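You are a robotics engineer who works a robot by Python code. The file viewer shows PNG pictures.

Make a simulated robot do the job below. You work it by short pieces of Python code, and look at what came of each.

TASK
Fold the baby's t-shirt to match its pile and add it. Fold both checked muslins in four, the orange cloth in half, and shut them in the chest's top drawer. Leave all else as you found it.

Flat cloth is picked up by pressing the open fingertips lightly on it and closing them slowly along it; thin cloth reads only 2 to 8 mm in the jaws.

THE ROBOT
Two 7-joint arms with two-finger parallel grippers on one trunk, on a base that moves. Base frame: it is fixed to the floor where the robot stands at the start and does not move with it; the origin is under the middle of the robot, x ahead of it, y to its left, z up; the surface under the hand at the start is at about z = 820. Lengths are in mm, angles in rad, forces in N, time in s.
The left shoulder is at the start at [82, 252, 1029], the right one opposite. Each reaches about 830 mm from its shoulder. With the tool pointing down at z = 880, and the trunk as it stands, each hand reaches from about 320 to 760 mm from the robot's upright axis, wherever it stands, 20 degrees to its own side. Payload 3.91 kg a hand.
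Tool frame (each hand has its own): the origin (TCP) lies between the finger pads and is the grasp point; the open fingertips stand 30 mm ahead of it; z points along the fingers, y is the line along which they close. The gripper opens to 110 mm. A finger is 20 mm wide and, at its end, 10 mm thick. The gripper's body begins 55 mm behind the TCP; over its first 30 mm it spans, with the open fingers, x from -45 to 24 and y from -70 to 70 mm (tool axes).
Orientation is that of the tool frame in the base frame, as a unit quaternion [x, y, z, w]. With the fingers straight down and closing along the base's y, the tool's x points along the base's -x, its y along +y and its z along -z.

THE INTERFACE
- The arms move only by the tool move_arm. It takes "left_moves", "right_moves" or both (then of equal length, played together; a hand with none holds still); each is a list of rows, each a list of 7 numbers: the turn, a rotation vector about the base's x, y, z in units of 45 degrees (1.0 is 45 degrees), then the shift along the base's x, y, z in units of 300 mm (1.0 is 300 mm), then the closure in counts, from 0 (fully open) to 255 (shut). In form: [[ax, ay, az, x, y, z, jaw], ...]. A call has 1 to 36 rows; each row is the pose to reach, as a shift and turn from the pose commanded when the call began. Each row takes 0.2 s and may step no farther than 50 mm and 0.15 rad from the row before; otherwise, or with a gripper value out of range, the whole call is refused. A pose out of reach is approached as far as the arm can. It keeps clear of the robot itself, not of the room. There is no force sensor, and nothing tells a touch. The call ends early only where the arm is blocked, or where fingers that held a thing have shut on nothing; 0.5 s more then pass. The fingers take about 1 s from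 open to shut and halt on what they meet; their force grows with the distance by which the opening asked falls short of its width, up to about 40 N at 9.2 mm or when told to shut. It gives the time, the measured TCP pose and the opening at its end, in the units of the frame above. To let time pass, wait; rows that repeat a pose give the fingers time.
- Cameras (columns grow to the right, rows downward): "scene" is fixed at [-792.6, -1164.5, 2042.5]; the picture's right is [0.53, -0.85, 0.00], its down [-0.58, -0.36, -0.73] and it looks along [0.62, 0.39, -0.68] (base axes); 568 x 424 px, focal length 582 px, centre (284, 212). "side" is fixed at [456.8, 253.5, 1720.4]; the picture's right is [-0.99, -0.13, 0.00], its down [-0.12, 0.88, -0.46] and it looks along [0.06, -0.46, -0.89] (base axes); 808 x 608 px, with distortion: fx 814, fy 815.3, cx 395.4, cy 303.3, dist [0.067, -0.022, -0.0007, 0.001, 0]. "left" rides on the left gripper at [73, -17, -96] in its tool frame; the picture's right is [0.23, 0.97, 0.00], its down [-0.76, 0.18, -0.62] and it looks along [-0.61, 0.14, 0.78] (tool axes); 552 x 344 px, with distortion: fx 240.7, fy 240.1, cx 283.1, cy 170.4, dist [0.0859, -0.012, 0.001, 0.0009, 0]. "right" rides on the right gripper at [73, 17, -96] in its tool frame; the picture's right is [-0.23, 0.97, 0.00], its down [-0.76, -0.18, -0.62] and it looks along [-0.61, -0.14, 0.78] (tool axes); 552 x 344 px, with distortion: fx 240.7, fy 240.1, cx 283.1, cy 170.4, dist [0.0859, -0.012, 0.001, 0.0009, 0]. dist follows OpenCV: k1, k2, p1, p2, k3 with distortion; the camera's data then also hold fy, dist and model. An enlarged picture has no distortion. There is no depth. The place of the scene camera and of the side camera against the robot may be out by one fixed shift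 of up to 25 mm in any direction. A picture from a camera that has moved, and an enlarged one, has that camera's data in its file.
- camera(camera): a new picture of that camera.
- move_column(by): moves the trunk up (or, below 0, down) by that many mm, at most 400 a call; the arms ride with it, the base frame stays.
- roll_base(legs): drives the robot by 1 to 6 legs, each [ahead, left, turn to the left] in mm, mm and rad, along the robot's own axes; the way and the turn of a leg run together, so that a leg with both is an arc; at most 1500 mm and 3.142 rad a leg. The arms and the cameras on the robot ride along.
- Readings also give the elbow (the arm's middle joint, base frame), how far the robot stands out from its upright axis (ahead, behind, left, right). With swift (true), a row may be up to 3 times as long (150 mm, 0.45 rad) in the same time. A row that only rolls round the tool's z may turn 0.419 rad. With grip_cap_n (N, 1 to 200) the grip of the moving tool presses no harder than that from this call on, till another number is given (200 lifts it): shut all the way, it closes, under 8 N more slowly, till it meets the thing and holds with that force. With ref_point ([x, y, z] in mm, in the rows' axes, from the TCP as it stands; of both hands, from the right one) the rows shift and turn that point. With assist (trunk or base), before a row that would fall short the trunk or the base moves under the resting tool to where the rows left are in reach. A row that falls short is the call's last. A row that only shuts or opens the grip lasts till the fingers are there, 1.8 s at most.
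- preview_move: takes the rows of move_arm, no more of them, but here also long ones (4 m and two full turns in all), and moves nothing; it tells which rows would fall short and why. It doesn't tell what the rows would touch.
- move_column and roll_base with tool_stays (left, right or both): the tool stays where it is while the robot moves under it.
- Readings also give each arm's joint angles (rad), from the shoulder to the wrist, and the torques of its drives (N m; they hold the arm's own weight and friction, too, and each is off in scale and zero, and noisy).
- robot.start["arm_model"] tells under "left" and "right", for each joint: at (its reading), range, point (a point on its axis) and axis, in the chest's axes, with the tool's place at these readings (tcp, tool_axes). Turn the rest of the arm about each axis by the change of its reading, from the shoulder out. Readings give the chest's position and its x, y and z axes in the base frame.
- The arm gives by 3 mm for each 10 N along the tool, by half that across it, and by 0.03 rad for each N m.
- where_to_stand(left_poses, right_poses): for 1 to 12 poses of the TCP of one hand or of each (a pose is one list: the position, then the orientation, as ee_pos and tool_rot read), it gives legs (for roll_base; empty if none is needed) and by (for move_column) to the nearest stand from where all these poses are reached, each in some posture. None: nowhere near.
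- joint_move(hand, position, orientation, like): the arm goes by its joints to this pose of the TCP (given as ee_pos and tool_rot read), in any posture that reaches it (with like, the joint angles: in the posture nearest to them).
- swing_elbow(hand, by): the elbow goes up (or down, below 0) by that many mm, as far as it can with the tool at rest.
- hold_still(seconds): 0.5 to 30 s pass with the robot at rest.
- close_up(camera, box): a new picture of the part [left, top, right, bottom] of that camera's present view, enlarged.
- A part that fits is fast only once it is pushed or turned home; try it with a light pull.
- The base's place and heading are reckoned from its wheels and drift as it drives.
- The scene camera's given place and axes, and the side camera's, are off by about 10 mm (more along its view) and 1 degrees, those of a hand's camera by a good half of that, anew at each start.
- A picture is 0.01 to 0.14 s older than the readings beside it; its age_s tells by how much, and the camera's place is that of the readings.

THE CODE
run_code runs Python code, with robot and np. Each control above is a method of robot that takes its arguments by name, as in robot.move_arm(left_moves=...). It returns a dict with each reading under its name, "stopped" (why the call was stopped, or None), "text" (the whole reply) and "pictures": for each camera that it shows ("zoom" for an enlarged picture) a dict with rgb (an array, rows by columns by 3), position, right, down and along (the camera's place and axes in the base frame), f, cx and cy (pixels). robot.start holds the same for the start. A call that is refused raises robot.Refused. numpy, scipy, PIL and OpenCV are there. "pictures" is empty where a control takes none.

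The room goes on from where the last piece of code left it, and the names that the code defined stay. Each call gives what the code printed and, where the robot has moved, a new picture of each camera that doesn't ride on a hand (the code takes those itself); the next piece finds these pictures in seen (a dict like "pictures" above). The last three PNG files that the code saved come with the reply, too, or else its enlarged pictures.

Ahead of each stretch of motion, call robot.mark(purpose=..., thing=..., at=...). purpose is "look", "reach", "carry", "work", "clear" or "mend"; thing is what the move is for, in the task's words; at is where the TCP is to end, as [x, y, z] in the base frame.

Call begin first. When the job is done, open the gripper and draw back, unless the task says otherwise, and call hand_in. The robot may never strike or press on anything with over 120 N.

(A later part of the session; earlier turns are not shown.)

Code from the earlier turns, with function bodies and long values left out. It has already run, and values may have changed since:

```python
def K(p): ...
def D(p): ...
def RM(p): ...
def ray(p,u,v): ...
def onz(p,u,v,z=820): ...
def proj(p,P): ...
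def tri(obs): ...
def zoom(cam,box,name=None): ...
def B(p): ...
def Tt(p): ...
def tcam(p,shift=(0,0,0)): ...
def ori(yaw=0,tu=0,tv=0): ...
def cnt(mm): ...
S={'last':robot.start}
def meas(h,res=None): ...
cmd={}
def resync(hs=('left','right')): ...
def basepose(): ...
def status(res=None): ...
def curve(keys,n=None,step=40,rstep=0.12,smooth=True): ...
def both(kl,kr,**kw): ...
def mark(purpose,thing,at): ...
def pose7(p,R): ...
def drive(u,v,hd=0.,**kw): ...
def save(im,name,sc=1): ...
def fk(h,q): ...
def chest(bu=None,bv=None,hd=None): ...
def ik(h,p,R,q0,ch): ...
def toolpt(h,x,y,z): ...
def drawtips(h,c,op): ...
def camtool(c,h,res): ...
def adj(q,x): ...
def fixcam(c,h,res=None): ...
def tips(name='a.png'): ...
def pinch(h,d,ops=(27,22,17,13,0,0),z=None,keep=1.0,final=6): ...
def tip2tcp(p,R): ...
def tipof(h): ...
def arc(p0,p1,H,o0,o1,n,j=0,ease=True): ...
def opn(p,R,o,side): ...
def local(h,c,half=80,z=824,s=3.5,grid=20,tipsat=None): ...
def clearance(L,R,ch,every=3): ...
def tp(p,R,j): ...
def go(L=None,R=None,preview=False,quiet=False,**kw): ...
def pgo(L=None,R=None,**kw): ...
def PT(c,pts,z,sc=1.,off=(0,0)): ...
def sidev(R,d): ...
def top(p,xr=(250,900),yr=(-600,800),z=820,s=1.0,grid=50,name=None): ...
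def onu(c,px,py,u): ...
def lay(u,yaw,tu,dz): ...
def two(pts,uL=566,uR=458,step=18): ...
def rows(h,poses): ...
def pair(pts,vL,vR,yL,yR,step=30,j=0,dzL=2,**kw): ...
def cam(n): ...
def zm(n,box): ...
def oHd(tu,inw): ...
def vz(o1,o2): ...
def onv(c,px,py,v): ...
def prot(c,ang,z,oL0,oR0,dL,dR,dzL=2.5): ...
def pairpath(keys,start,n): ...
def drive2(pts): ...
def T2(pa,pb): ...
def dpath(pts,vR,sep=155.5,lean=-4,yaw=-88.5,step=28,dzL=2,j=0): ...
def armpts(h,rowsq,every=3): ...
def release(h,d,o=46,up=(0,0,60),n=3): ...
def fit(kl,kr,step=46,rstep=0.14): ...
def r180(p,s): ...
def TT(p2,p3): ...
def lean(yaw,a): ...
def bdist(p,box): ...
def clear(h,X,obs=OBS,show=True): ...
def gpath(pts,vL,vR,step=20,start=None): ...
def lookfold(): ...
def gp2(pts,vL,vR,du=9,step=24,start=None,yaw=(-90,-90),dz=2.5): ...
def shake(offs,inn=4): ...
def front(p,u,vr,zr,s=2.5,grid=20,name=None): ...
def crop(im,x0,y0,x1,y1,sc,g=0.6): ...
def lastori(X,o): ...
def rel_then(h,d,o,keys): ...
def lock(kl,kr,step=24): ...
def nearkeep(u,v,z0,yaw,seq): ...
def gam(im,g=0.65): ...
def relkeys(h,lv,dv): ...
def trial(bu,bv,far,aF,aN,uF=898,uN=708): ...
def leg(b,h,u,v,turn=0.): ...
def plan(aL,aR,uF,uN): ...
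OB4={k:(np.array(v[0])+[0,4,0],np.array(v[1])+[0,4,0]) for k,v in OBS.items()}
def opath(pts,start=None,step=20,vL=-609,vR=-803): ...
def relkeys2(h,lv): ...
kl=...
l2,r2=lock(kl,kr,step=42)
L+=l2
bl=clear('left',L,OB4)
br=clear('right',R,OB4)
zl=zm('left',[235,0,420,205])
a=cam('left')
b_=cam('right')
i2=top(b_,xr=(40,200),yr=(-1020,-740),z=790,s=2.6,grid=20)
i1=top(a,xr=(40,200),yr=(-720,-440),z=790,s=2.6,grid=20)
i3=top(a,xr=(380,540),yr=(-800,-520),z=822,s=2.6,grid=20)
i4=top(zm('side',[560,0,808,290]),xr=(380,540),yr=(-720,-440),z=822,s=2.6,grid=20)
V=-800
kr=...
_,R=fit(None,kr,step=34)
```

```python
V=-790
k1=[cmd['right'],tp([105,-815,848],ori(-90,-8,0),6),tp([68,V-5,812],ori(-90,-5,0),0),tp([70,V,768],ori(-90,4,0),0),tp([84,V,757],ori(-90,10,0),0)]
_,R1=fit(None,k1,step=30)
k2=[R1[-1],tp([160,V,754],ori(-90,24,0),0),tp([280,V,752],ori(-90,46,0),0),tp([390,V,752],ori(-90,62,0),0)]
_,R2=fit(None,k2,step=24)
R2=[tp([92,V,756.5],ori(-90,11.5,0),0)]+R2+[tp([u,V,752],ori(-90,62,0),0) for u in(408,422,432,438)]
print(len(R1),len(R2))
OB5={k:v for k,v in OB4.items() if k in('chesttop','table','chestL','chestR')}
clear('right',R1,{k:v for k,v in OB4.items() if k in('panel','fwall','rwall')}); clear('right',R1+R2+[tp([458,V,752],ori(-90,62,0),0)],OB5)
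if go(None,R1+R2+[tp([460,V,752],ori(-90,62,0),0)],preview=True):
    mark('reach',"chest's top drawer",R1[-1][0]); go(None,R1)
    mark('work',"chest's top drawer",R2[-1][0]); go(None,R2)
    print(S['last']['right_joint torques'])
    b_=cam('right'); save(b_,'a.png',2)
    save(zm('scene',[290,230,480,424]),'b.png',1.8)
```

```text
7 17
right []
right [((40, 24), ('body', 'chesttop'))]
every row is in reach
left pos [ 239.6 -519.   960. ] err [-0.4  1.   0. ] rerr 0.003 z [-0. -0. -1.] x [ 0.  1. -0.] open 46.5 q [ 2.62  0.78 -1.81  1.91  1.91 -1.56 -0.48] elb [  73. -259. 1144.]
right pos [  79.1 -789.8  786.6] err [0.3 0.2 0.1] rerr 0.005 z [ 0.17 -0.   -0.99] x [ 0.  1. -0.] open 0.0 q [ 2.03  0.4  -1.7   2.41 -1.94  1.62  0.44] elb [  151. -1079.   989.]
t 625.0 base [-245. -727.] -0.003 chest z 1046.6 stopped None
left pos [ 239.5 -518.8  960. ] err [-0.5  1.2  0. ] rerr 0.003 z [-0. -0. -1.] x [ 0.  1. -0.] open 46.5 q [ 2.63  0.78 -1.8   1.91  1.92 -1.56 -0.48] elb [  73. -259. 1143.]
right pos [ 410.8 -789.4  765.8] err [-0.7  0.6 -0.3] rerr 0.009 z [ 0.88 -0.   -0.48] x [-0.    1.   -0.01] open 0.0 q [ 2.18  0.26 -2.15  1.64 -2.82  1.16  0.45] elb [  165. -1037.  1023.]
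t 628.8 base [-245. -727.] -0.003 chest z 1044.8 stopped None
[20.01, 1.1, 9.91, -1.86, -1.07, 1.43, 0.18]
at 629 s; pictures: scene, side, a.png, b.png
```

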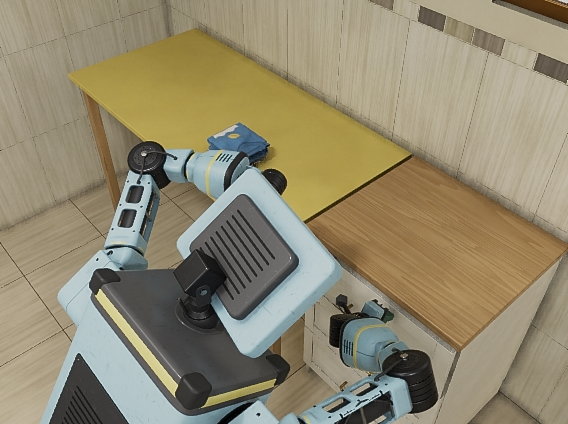

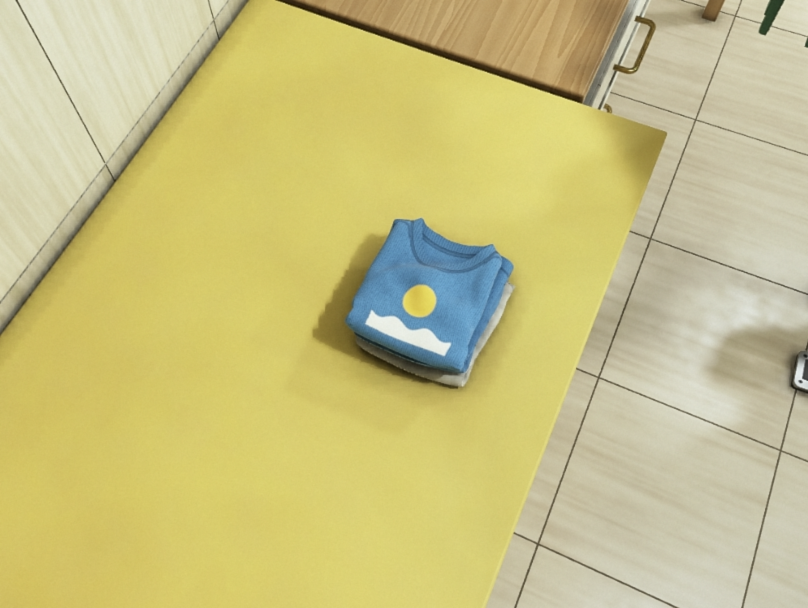

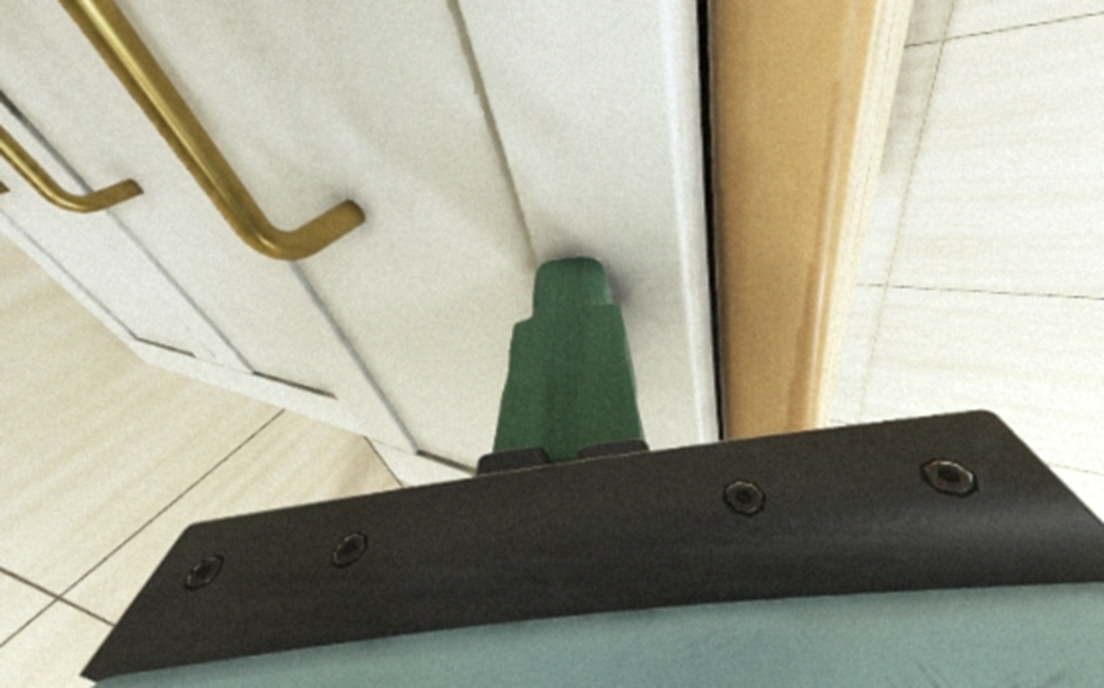

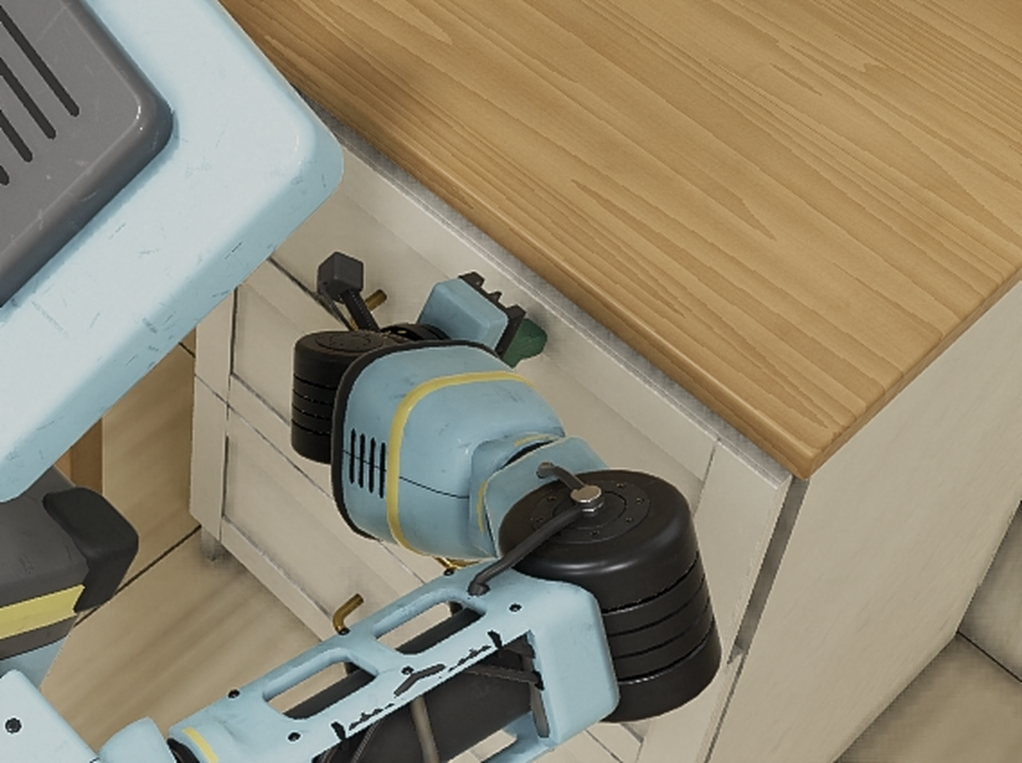

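```python
oP=ori(-90,62,0)
mark('work',"chest's top drawer",tip2tcp(np.array([459,V,752.]),oP))
def perr(): return meas('right')[0][0]-cmd['right'][0][0]
go(None,[tp([u,V,752],oP,0) for u in(443,448,452,455,458)],quiet=True); e=perr(); print(458,e,S['last']['right_joint torques'])
u=458
while e>-3.0 and u<470:
    u+=4; go(None,[tp([u-2,V,752],oP,0),tp([u,V,752],oP,0)],quiet=True); e=perr(); print(u,e,S['last']['right_joint torques'])
status()
save(cam('right'),'a.png',2)
save(zm('scene',[400,310,480,400]),'b.png',1.8)
save(zm('side',[560,0,700,130]),'c.png',1.3)
```

```text
458 -0.7082850426011191 [20.99, 1.18, 10.27, -1.86, -1.21, 1.37, 0.17]
462 -1.8245668940988935 [21.17, 1.18, 10.36, -2.4, -1.37, 1.22, 0.17]
466 -5.72863549664487 [23.2, 2.56, 10.73, -4.77, -1.99, 1.13, 0.16]
left pos [ 238.4 -519.1  960.7] err [-1.6  0.9  0.7] rerr 0.003 z [-0. -0. -1.] x [ 0.  1. -0.] open 46.5 q [ 2.63  0.78 -1.8   1.91  1.92 -1.56 -0.48] elb [  73. -259. 1143.]
right pos [ 433.8 -789.2  765.9] err [-5.7  0.8 -0.2] rerr 0.011 z [ 0.88  0.   -0.48] x [-0.  1. -0.] open 0.0 q [ 2.17  0.24 -2.14  1.54 -2.8   1.09  0.41] elb [  166. -1030.  1020.]
t 631.5 base [-245. -727.] -0.005 chest z 1044.9 stopped None
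at 632 s; pictures: scene, side, a.png, b.png, c.png
```

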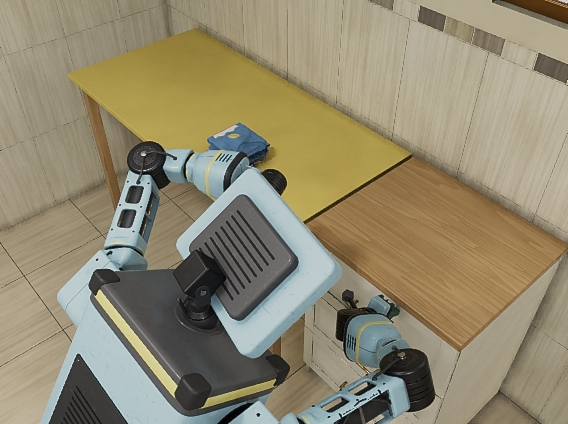

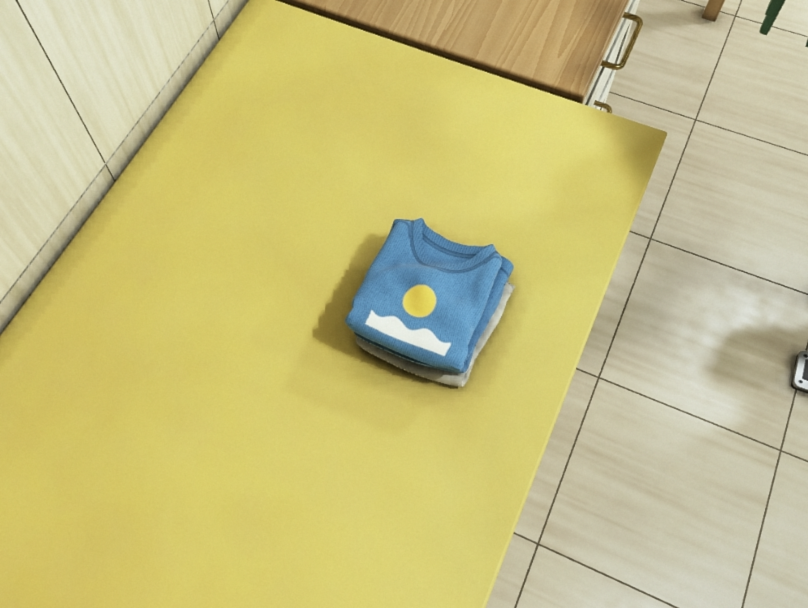

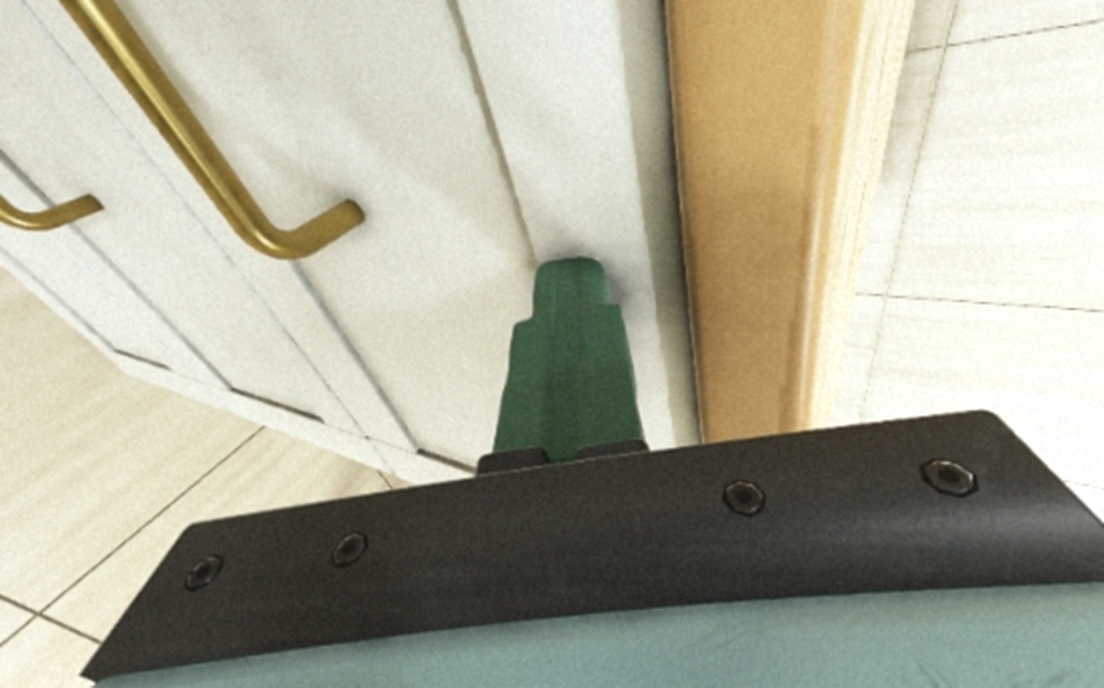

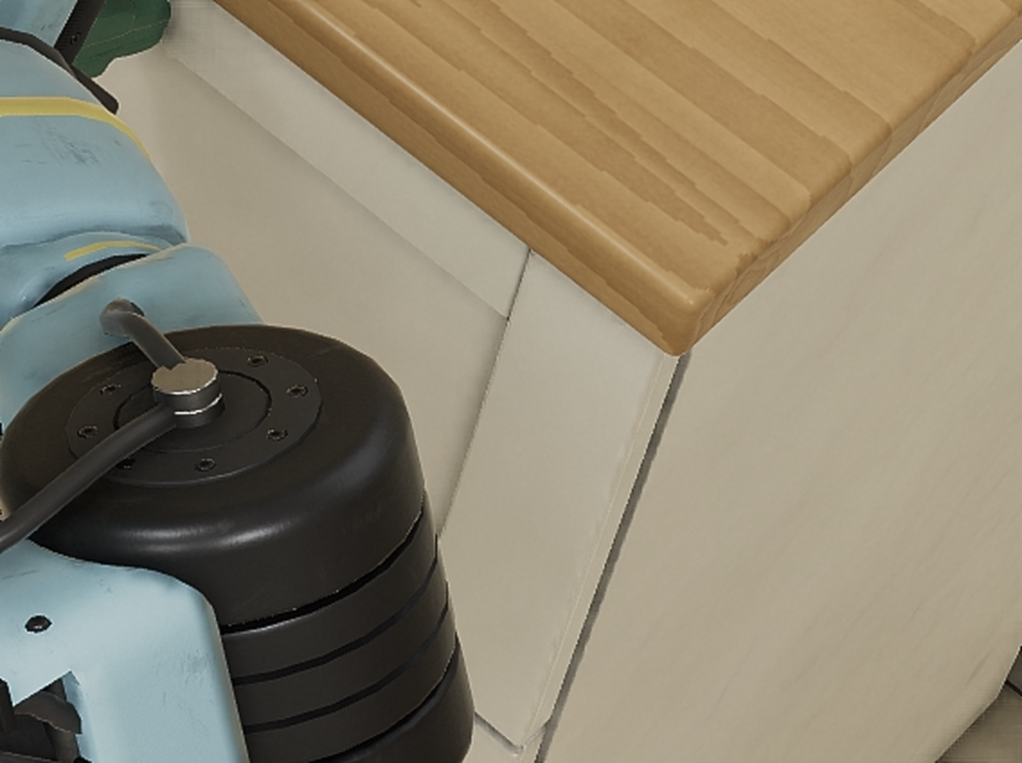

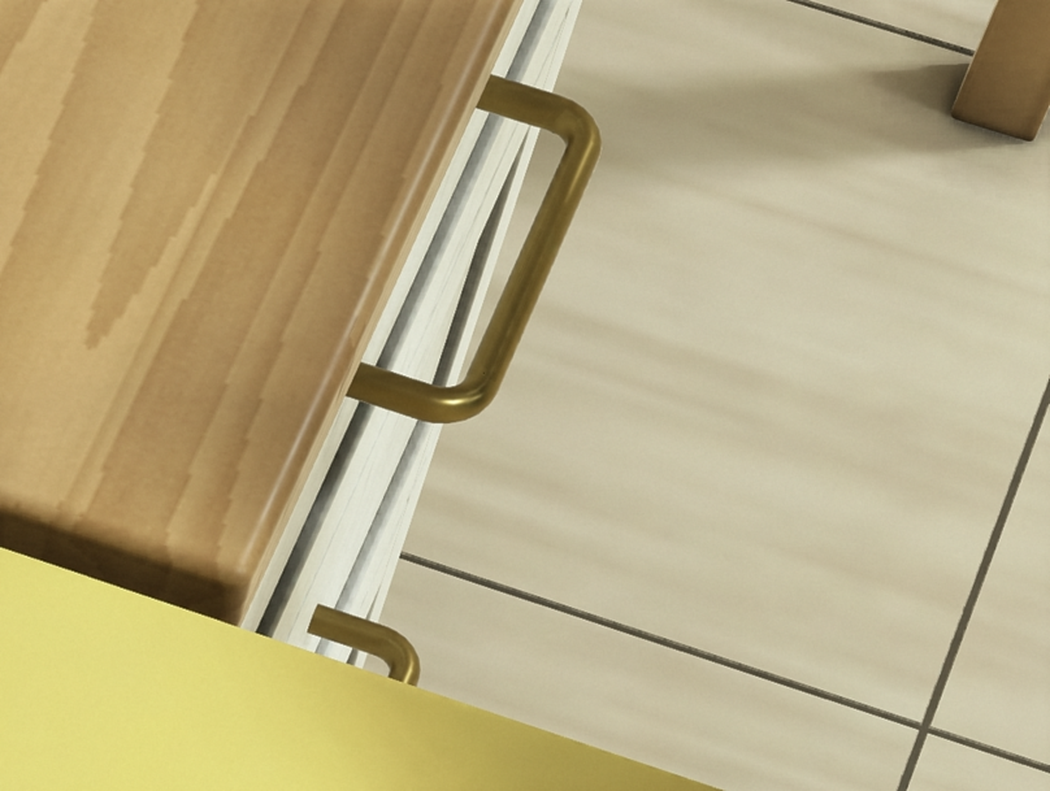

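```python
k=[cmd['right'],tp([425,V,756],oP,10),tp([345,V-15,790],ori(-90,45,0),55),tp([270,V-45,850],ori(-90,22,0),80)]
_,R=fit(None,k,step=38); clear('right',R,OB5)
if go(None,R,preview=True):
    mark('clear',"chest's top drawer",R[-1][0]); go(None,R)
    save(zm('scene',[190,105,290,185]),'a.png',1.8)
    save(zm('scene',[290,200,568,424]),'b.png',1.8)
    save(zm('side',[320,190,540,410]),'c.png',1.3)
```

```text
right []
every row is in reach
left pos [ 239.7 -518.9  959.8] err [-0.3  1.1 -0.2] rerr 0.003 z [-0. -0. -1.] x [ 0.  1. -0.] open 46.5 q [ 2.62  0.78 -1.81  1.91  1.91 -1.56 -0.48] elb [  73. -259. 1145.]
right pos [ 258.9 -834.7  878.8] err [0.1 0.3 1. ] rerr 0.004 z [ 0.37  0.   -0.93] x [0. 1. 0.] open 79.5 q [ 2.52  0.55 -1.92  2.07 -1.77  1.27 -0.02] elb [  119. -1125.  1132.]
t 633.6 base [-245. -727.] -0.003 chest z 1047.3 stopped None
at 634 s; pictures: scene, side, a.png, b.png, c.png
```

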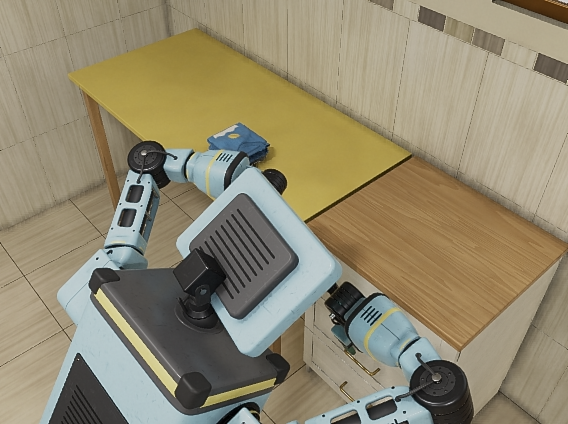

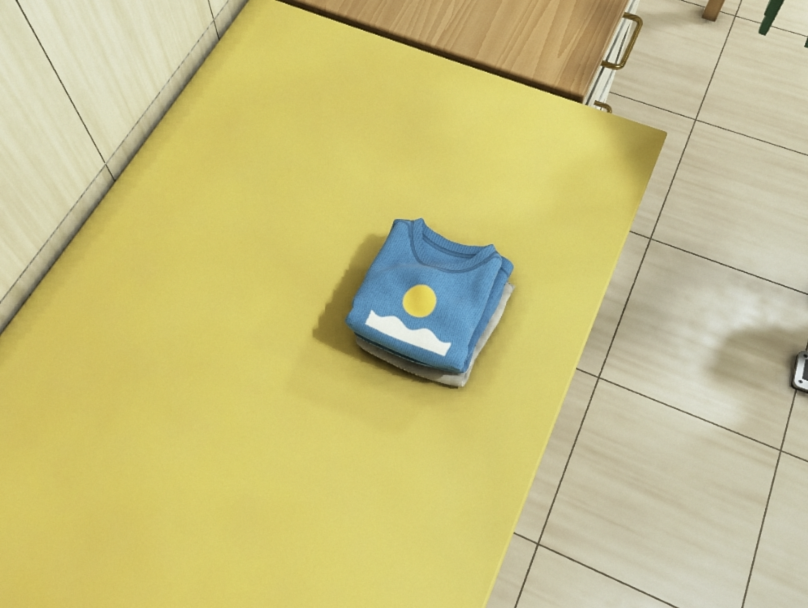

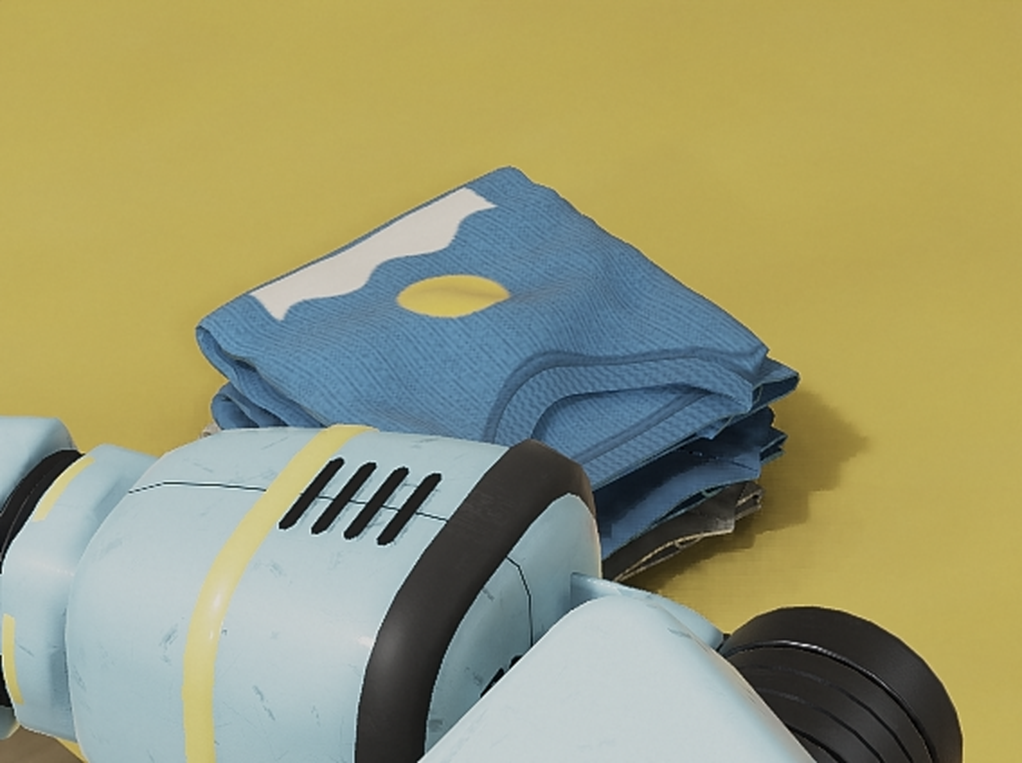

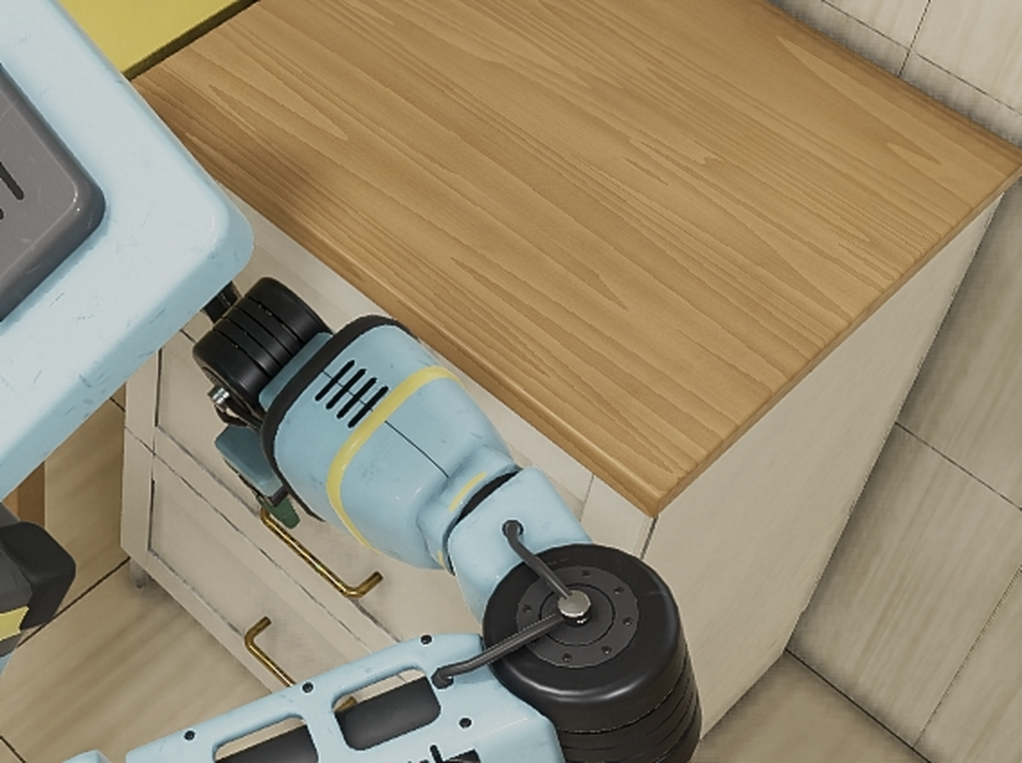

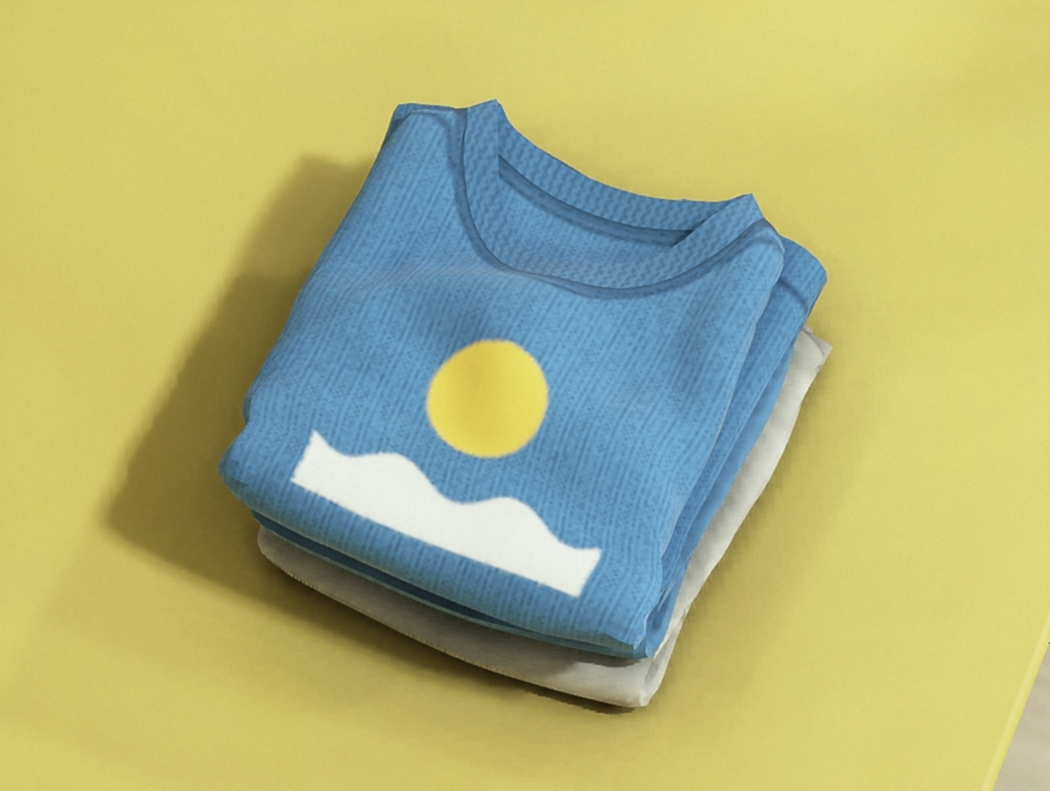

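Request:
hand_in()

```text
Handed in.
```

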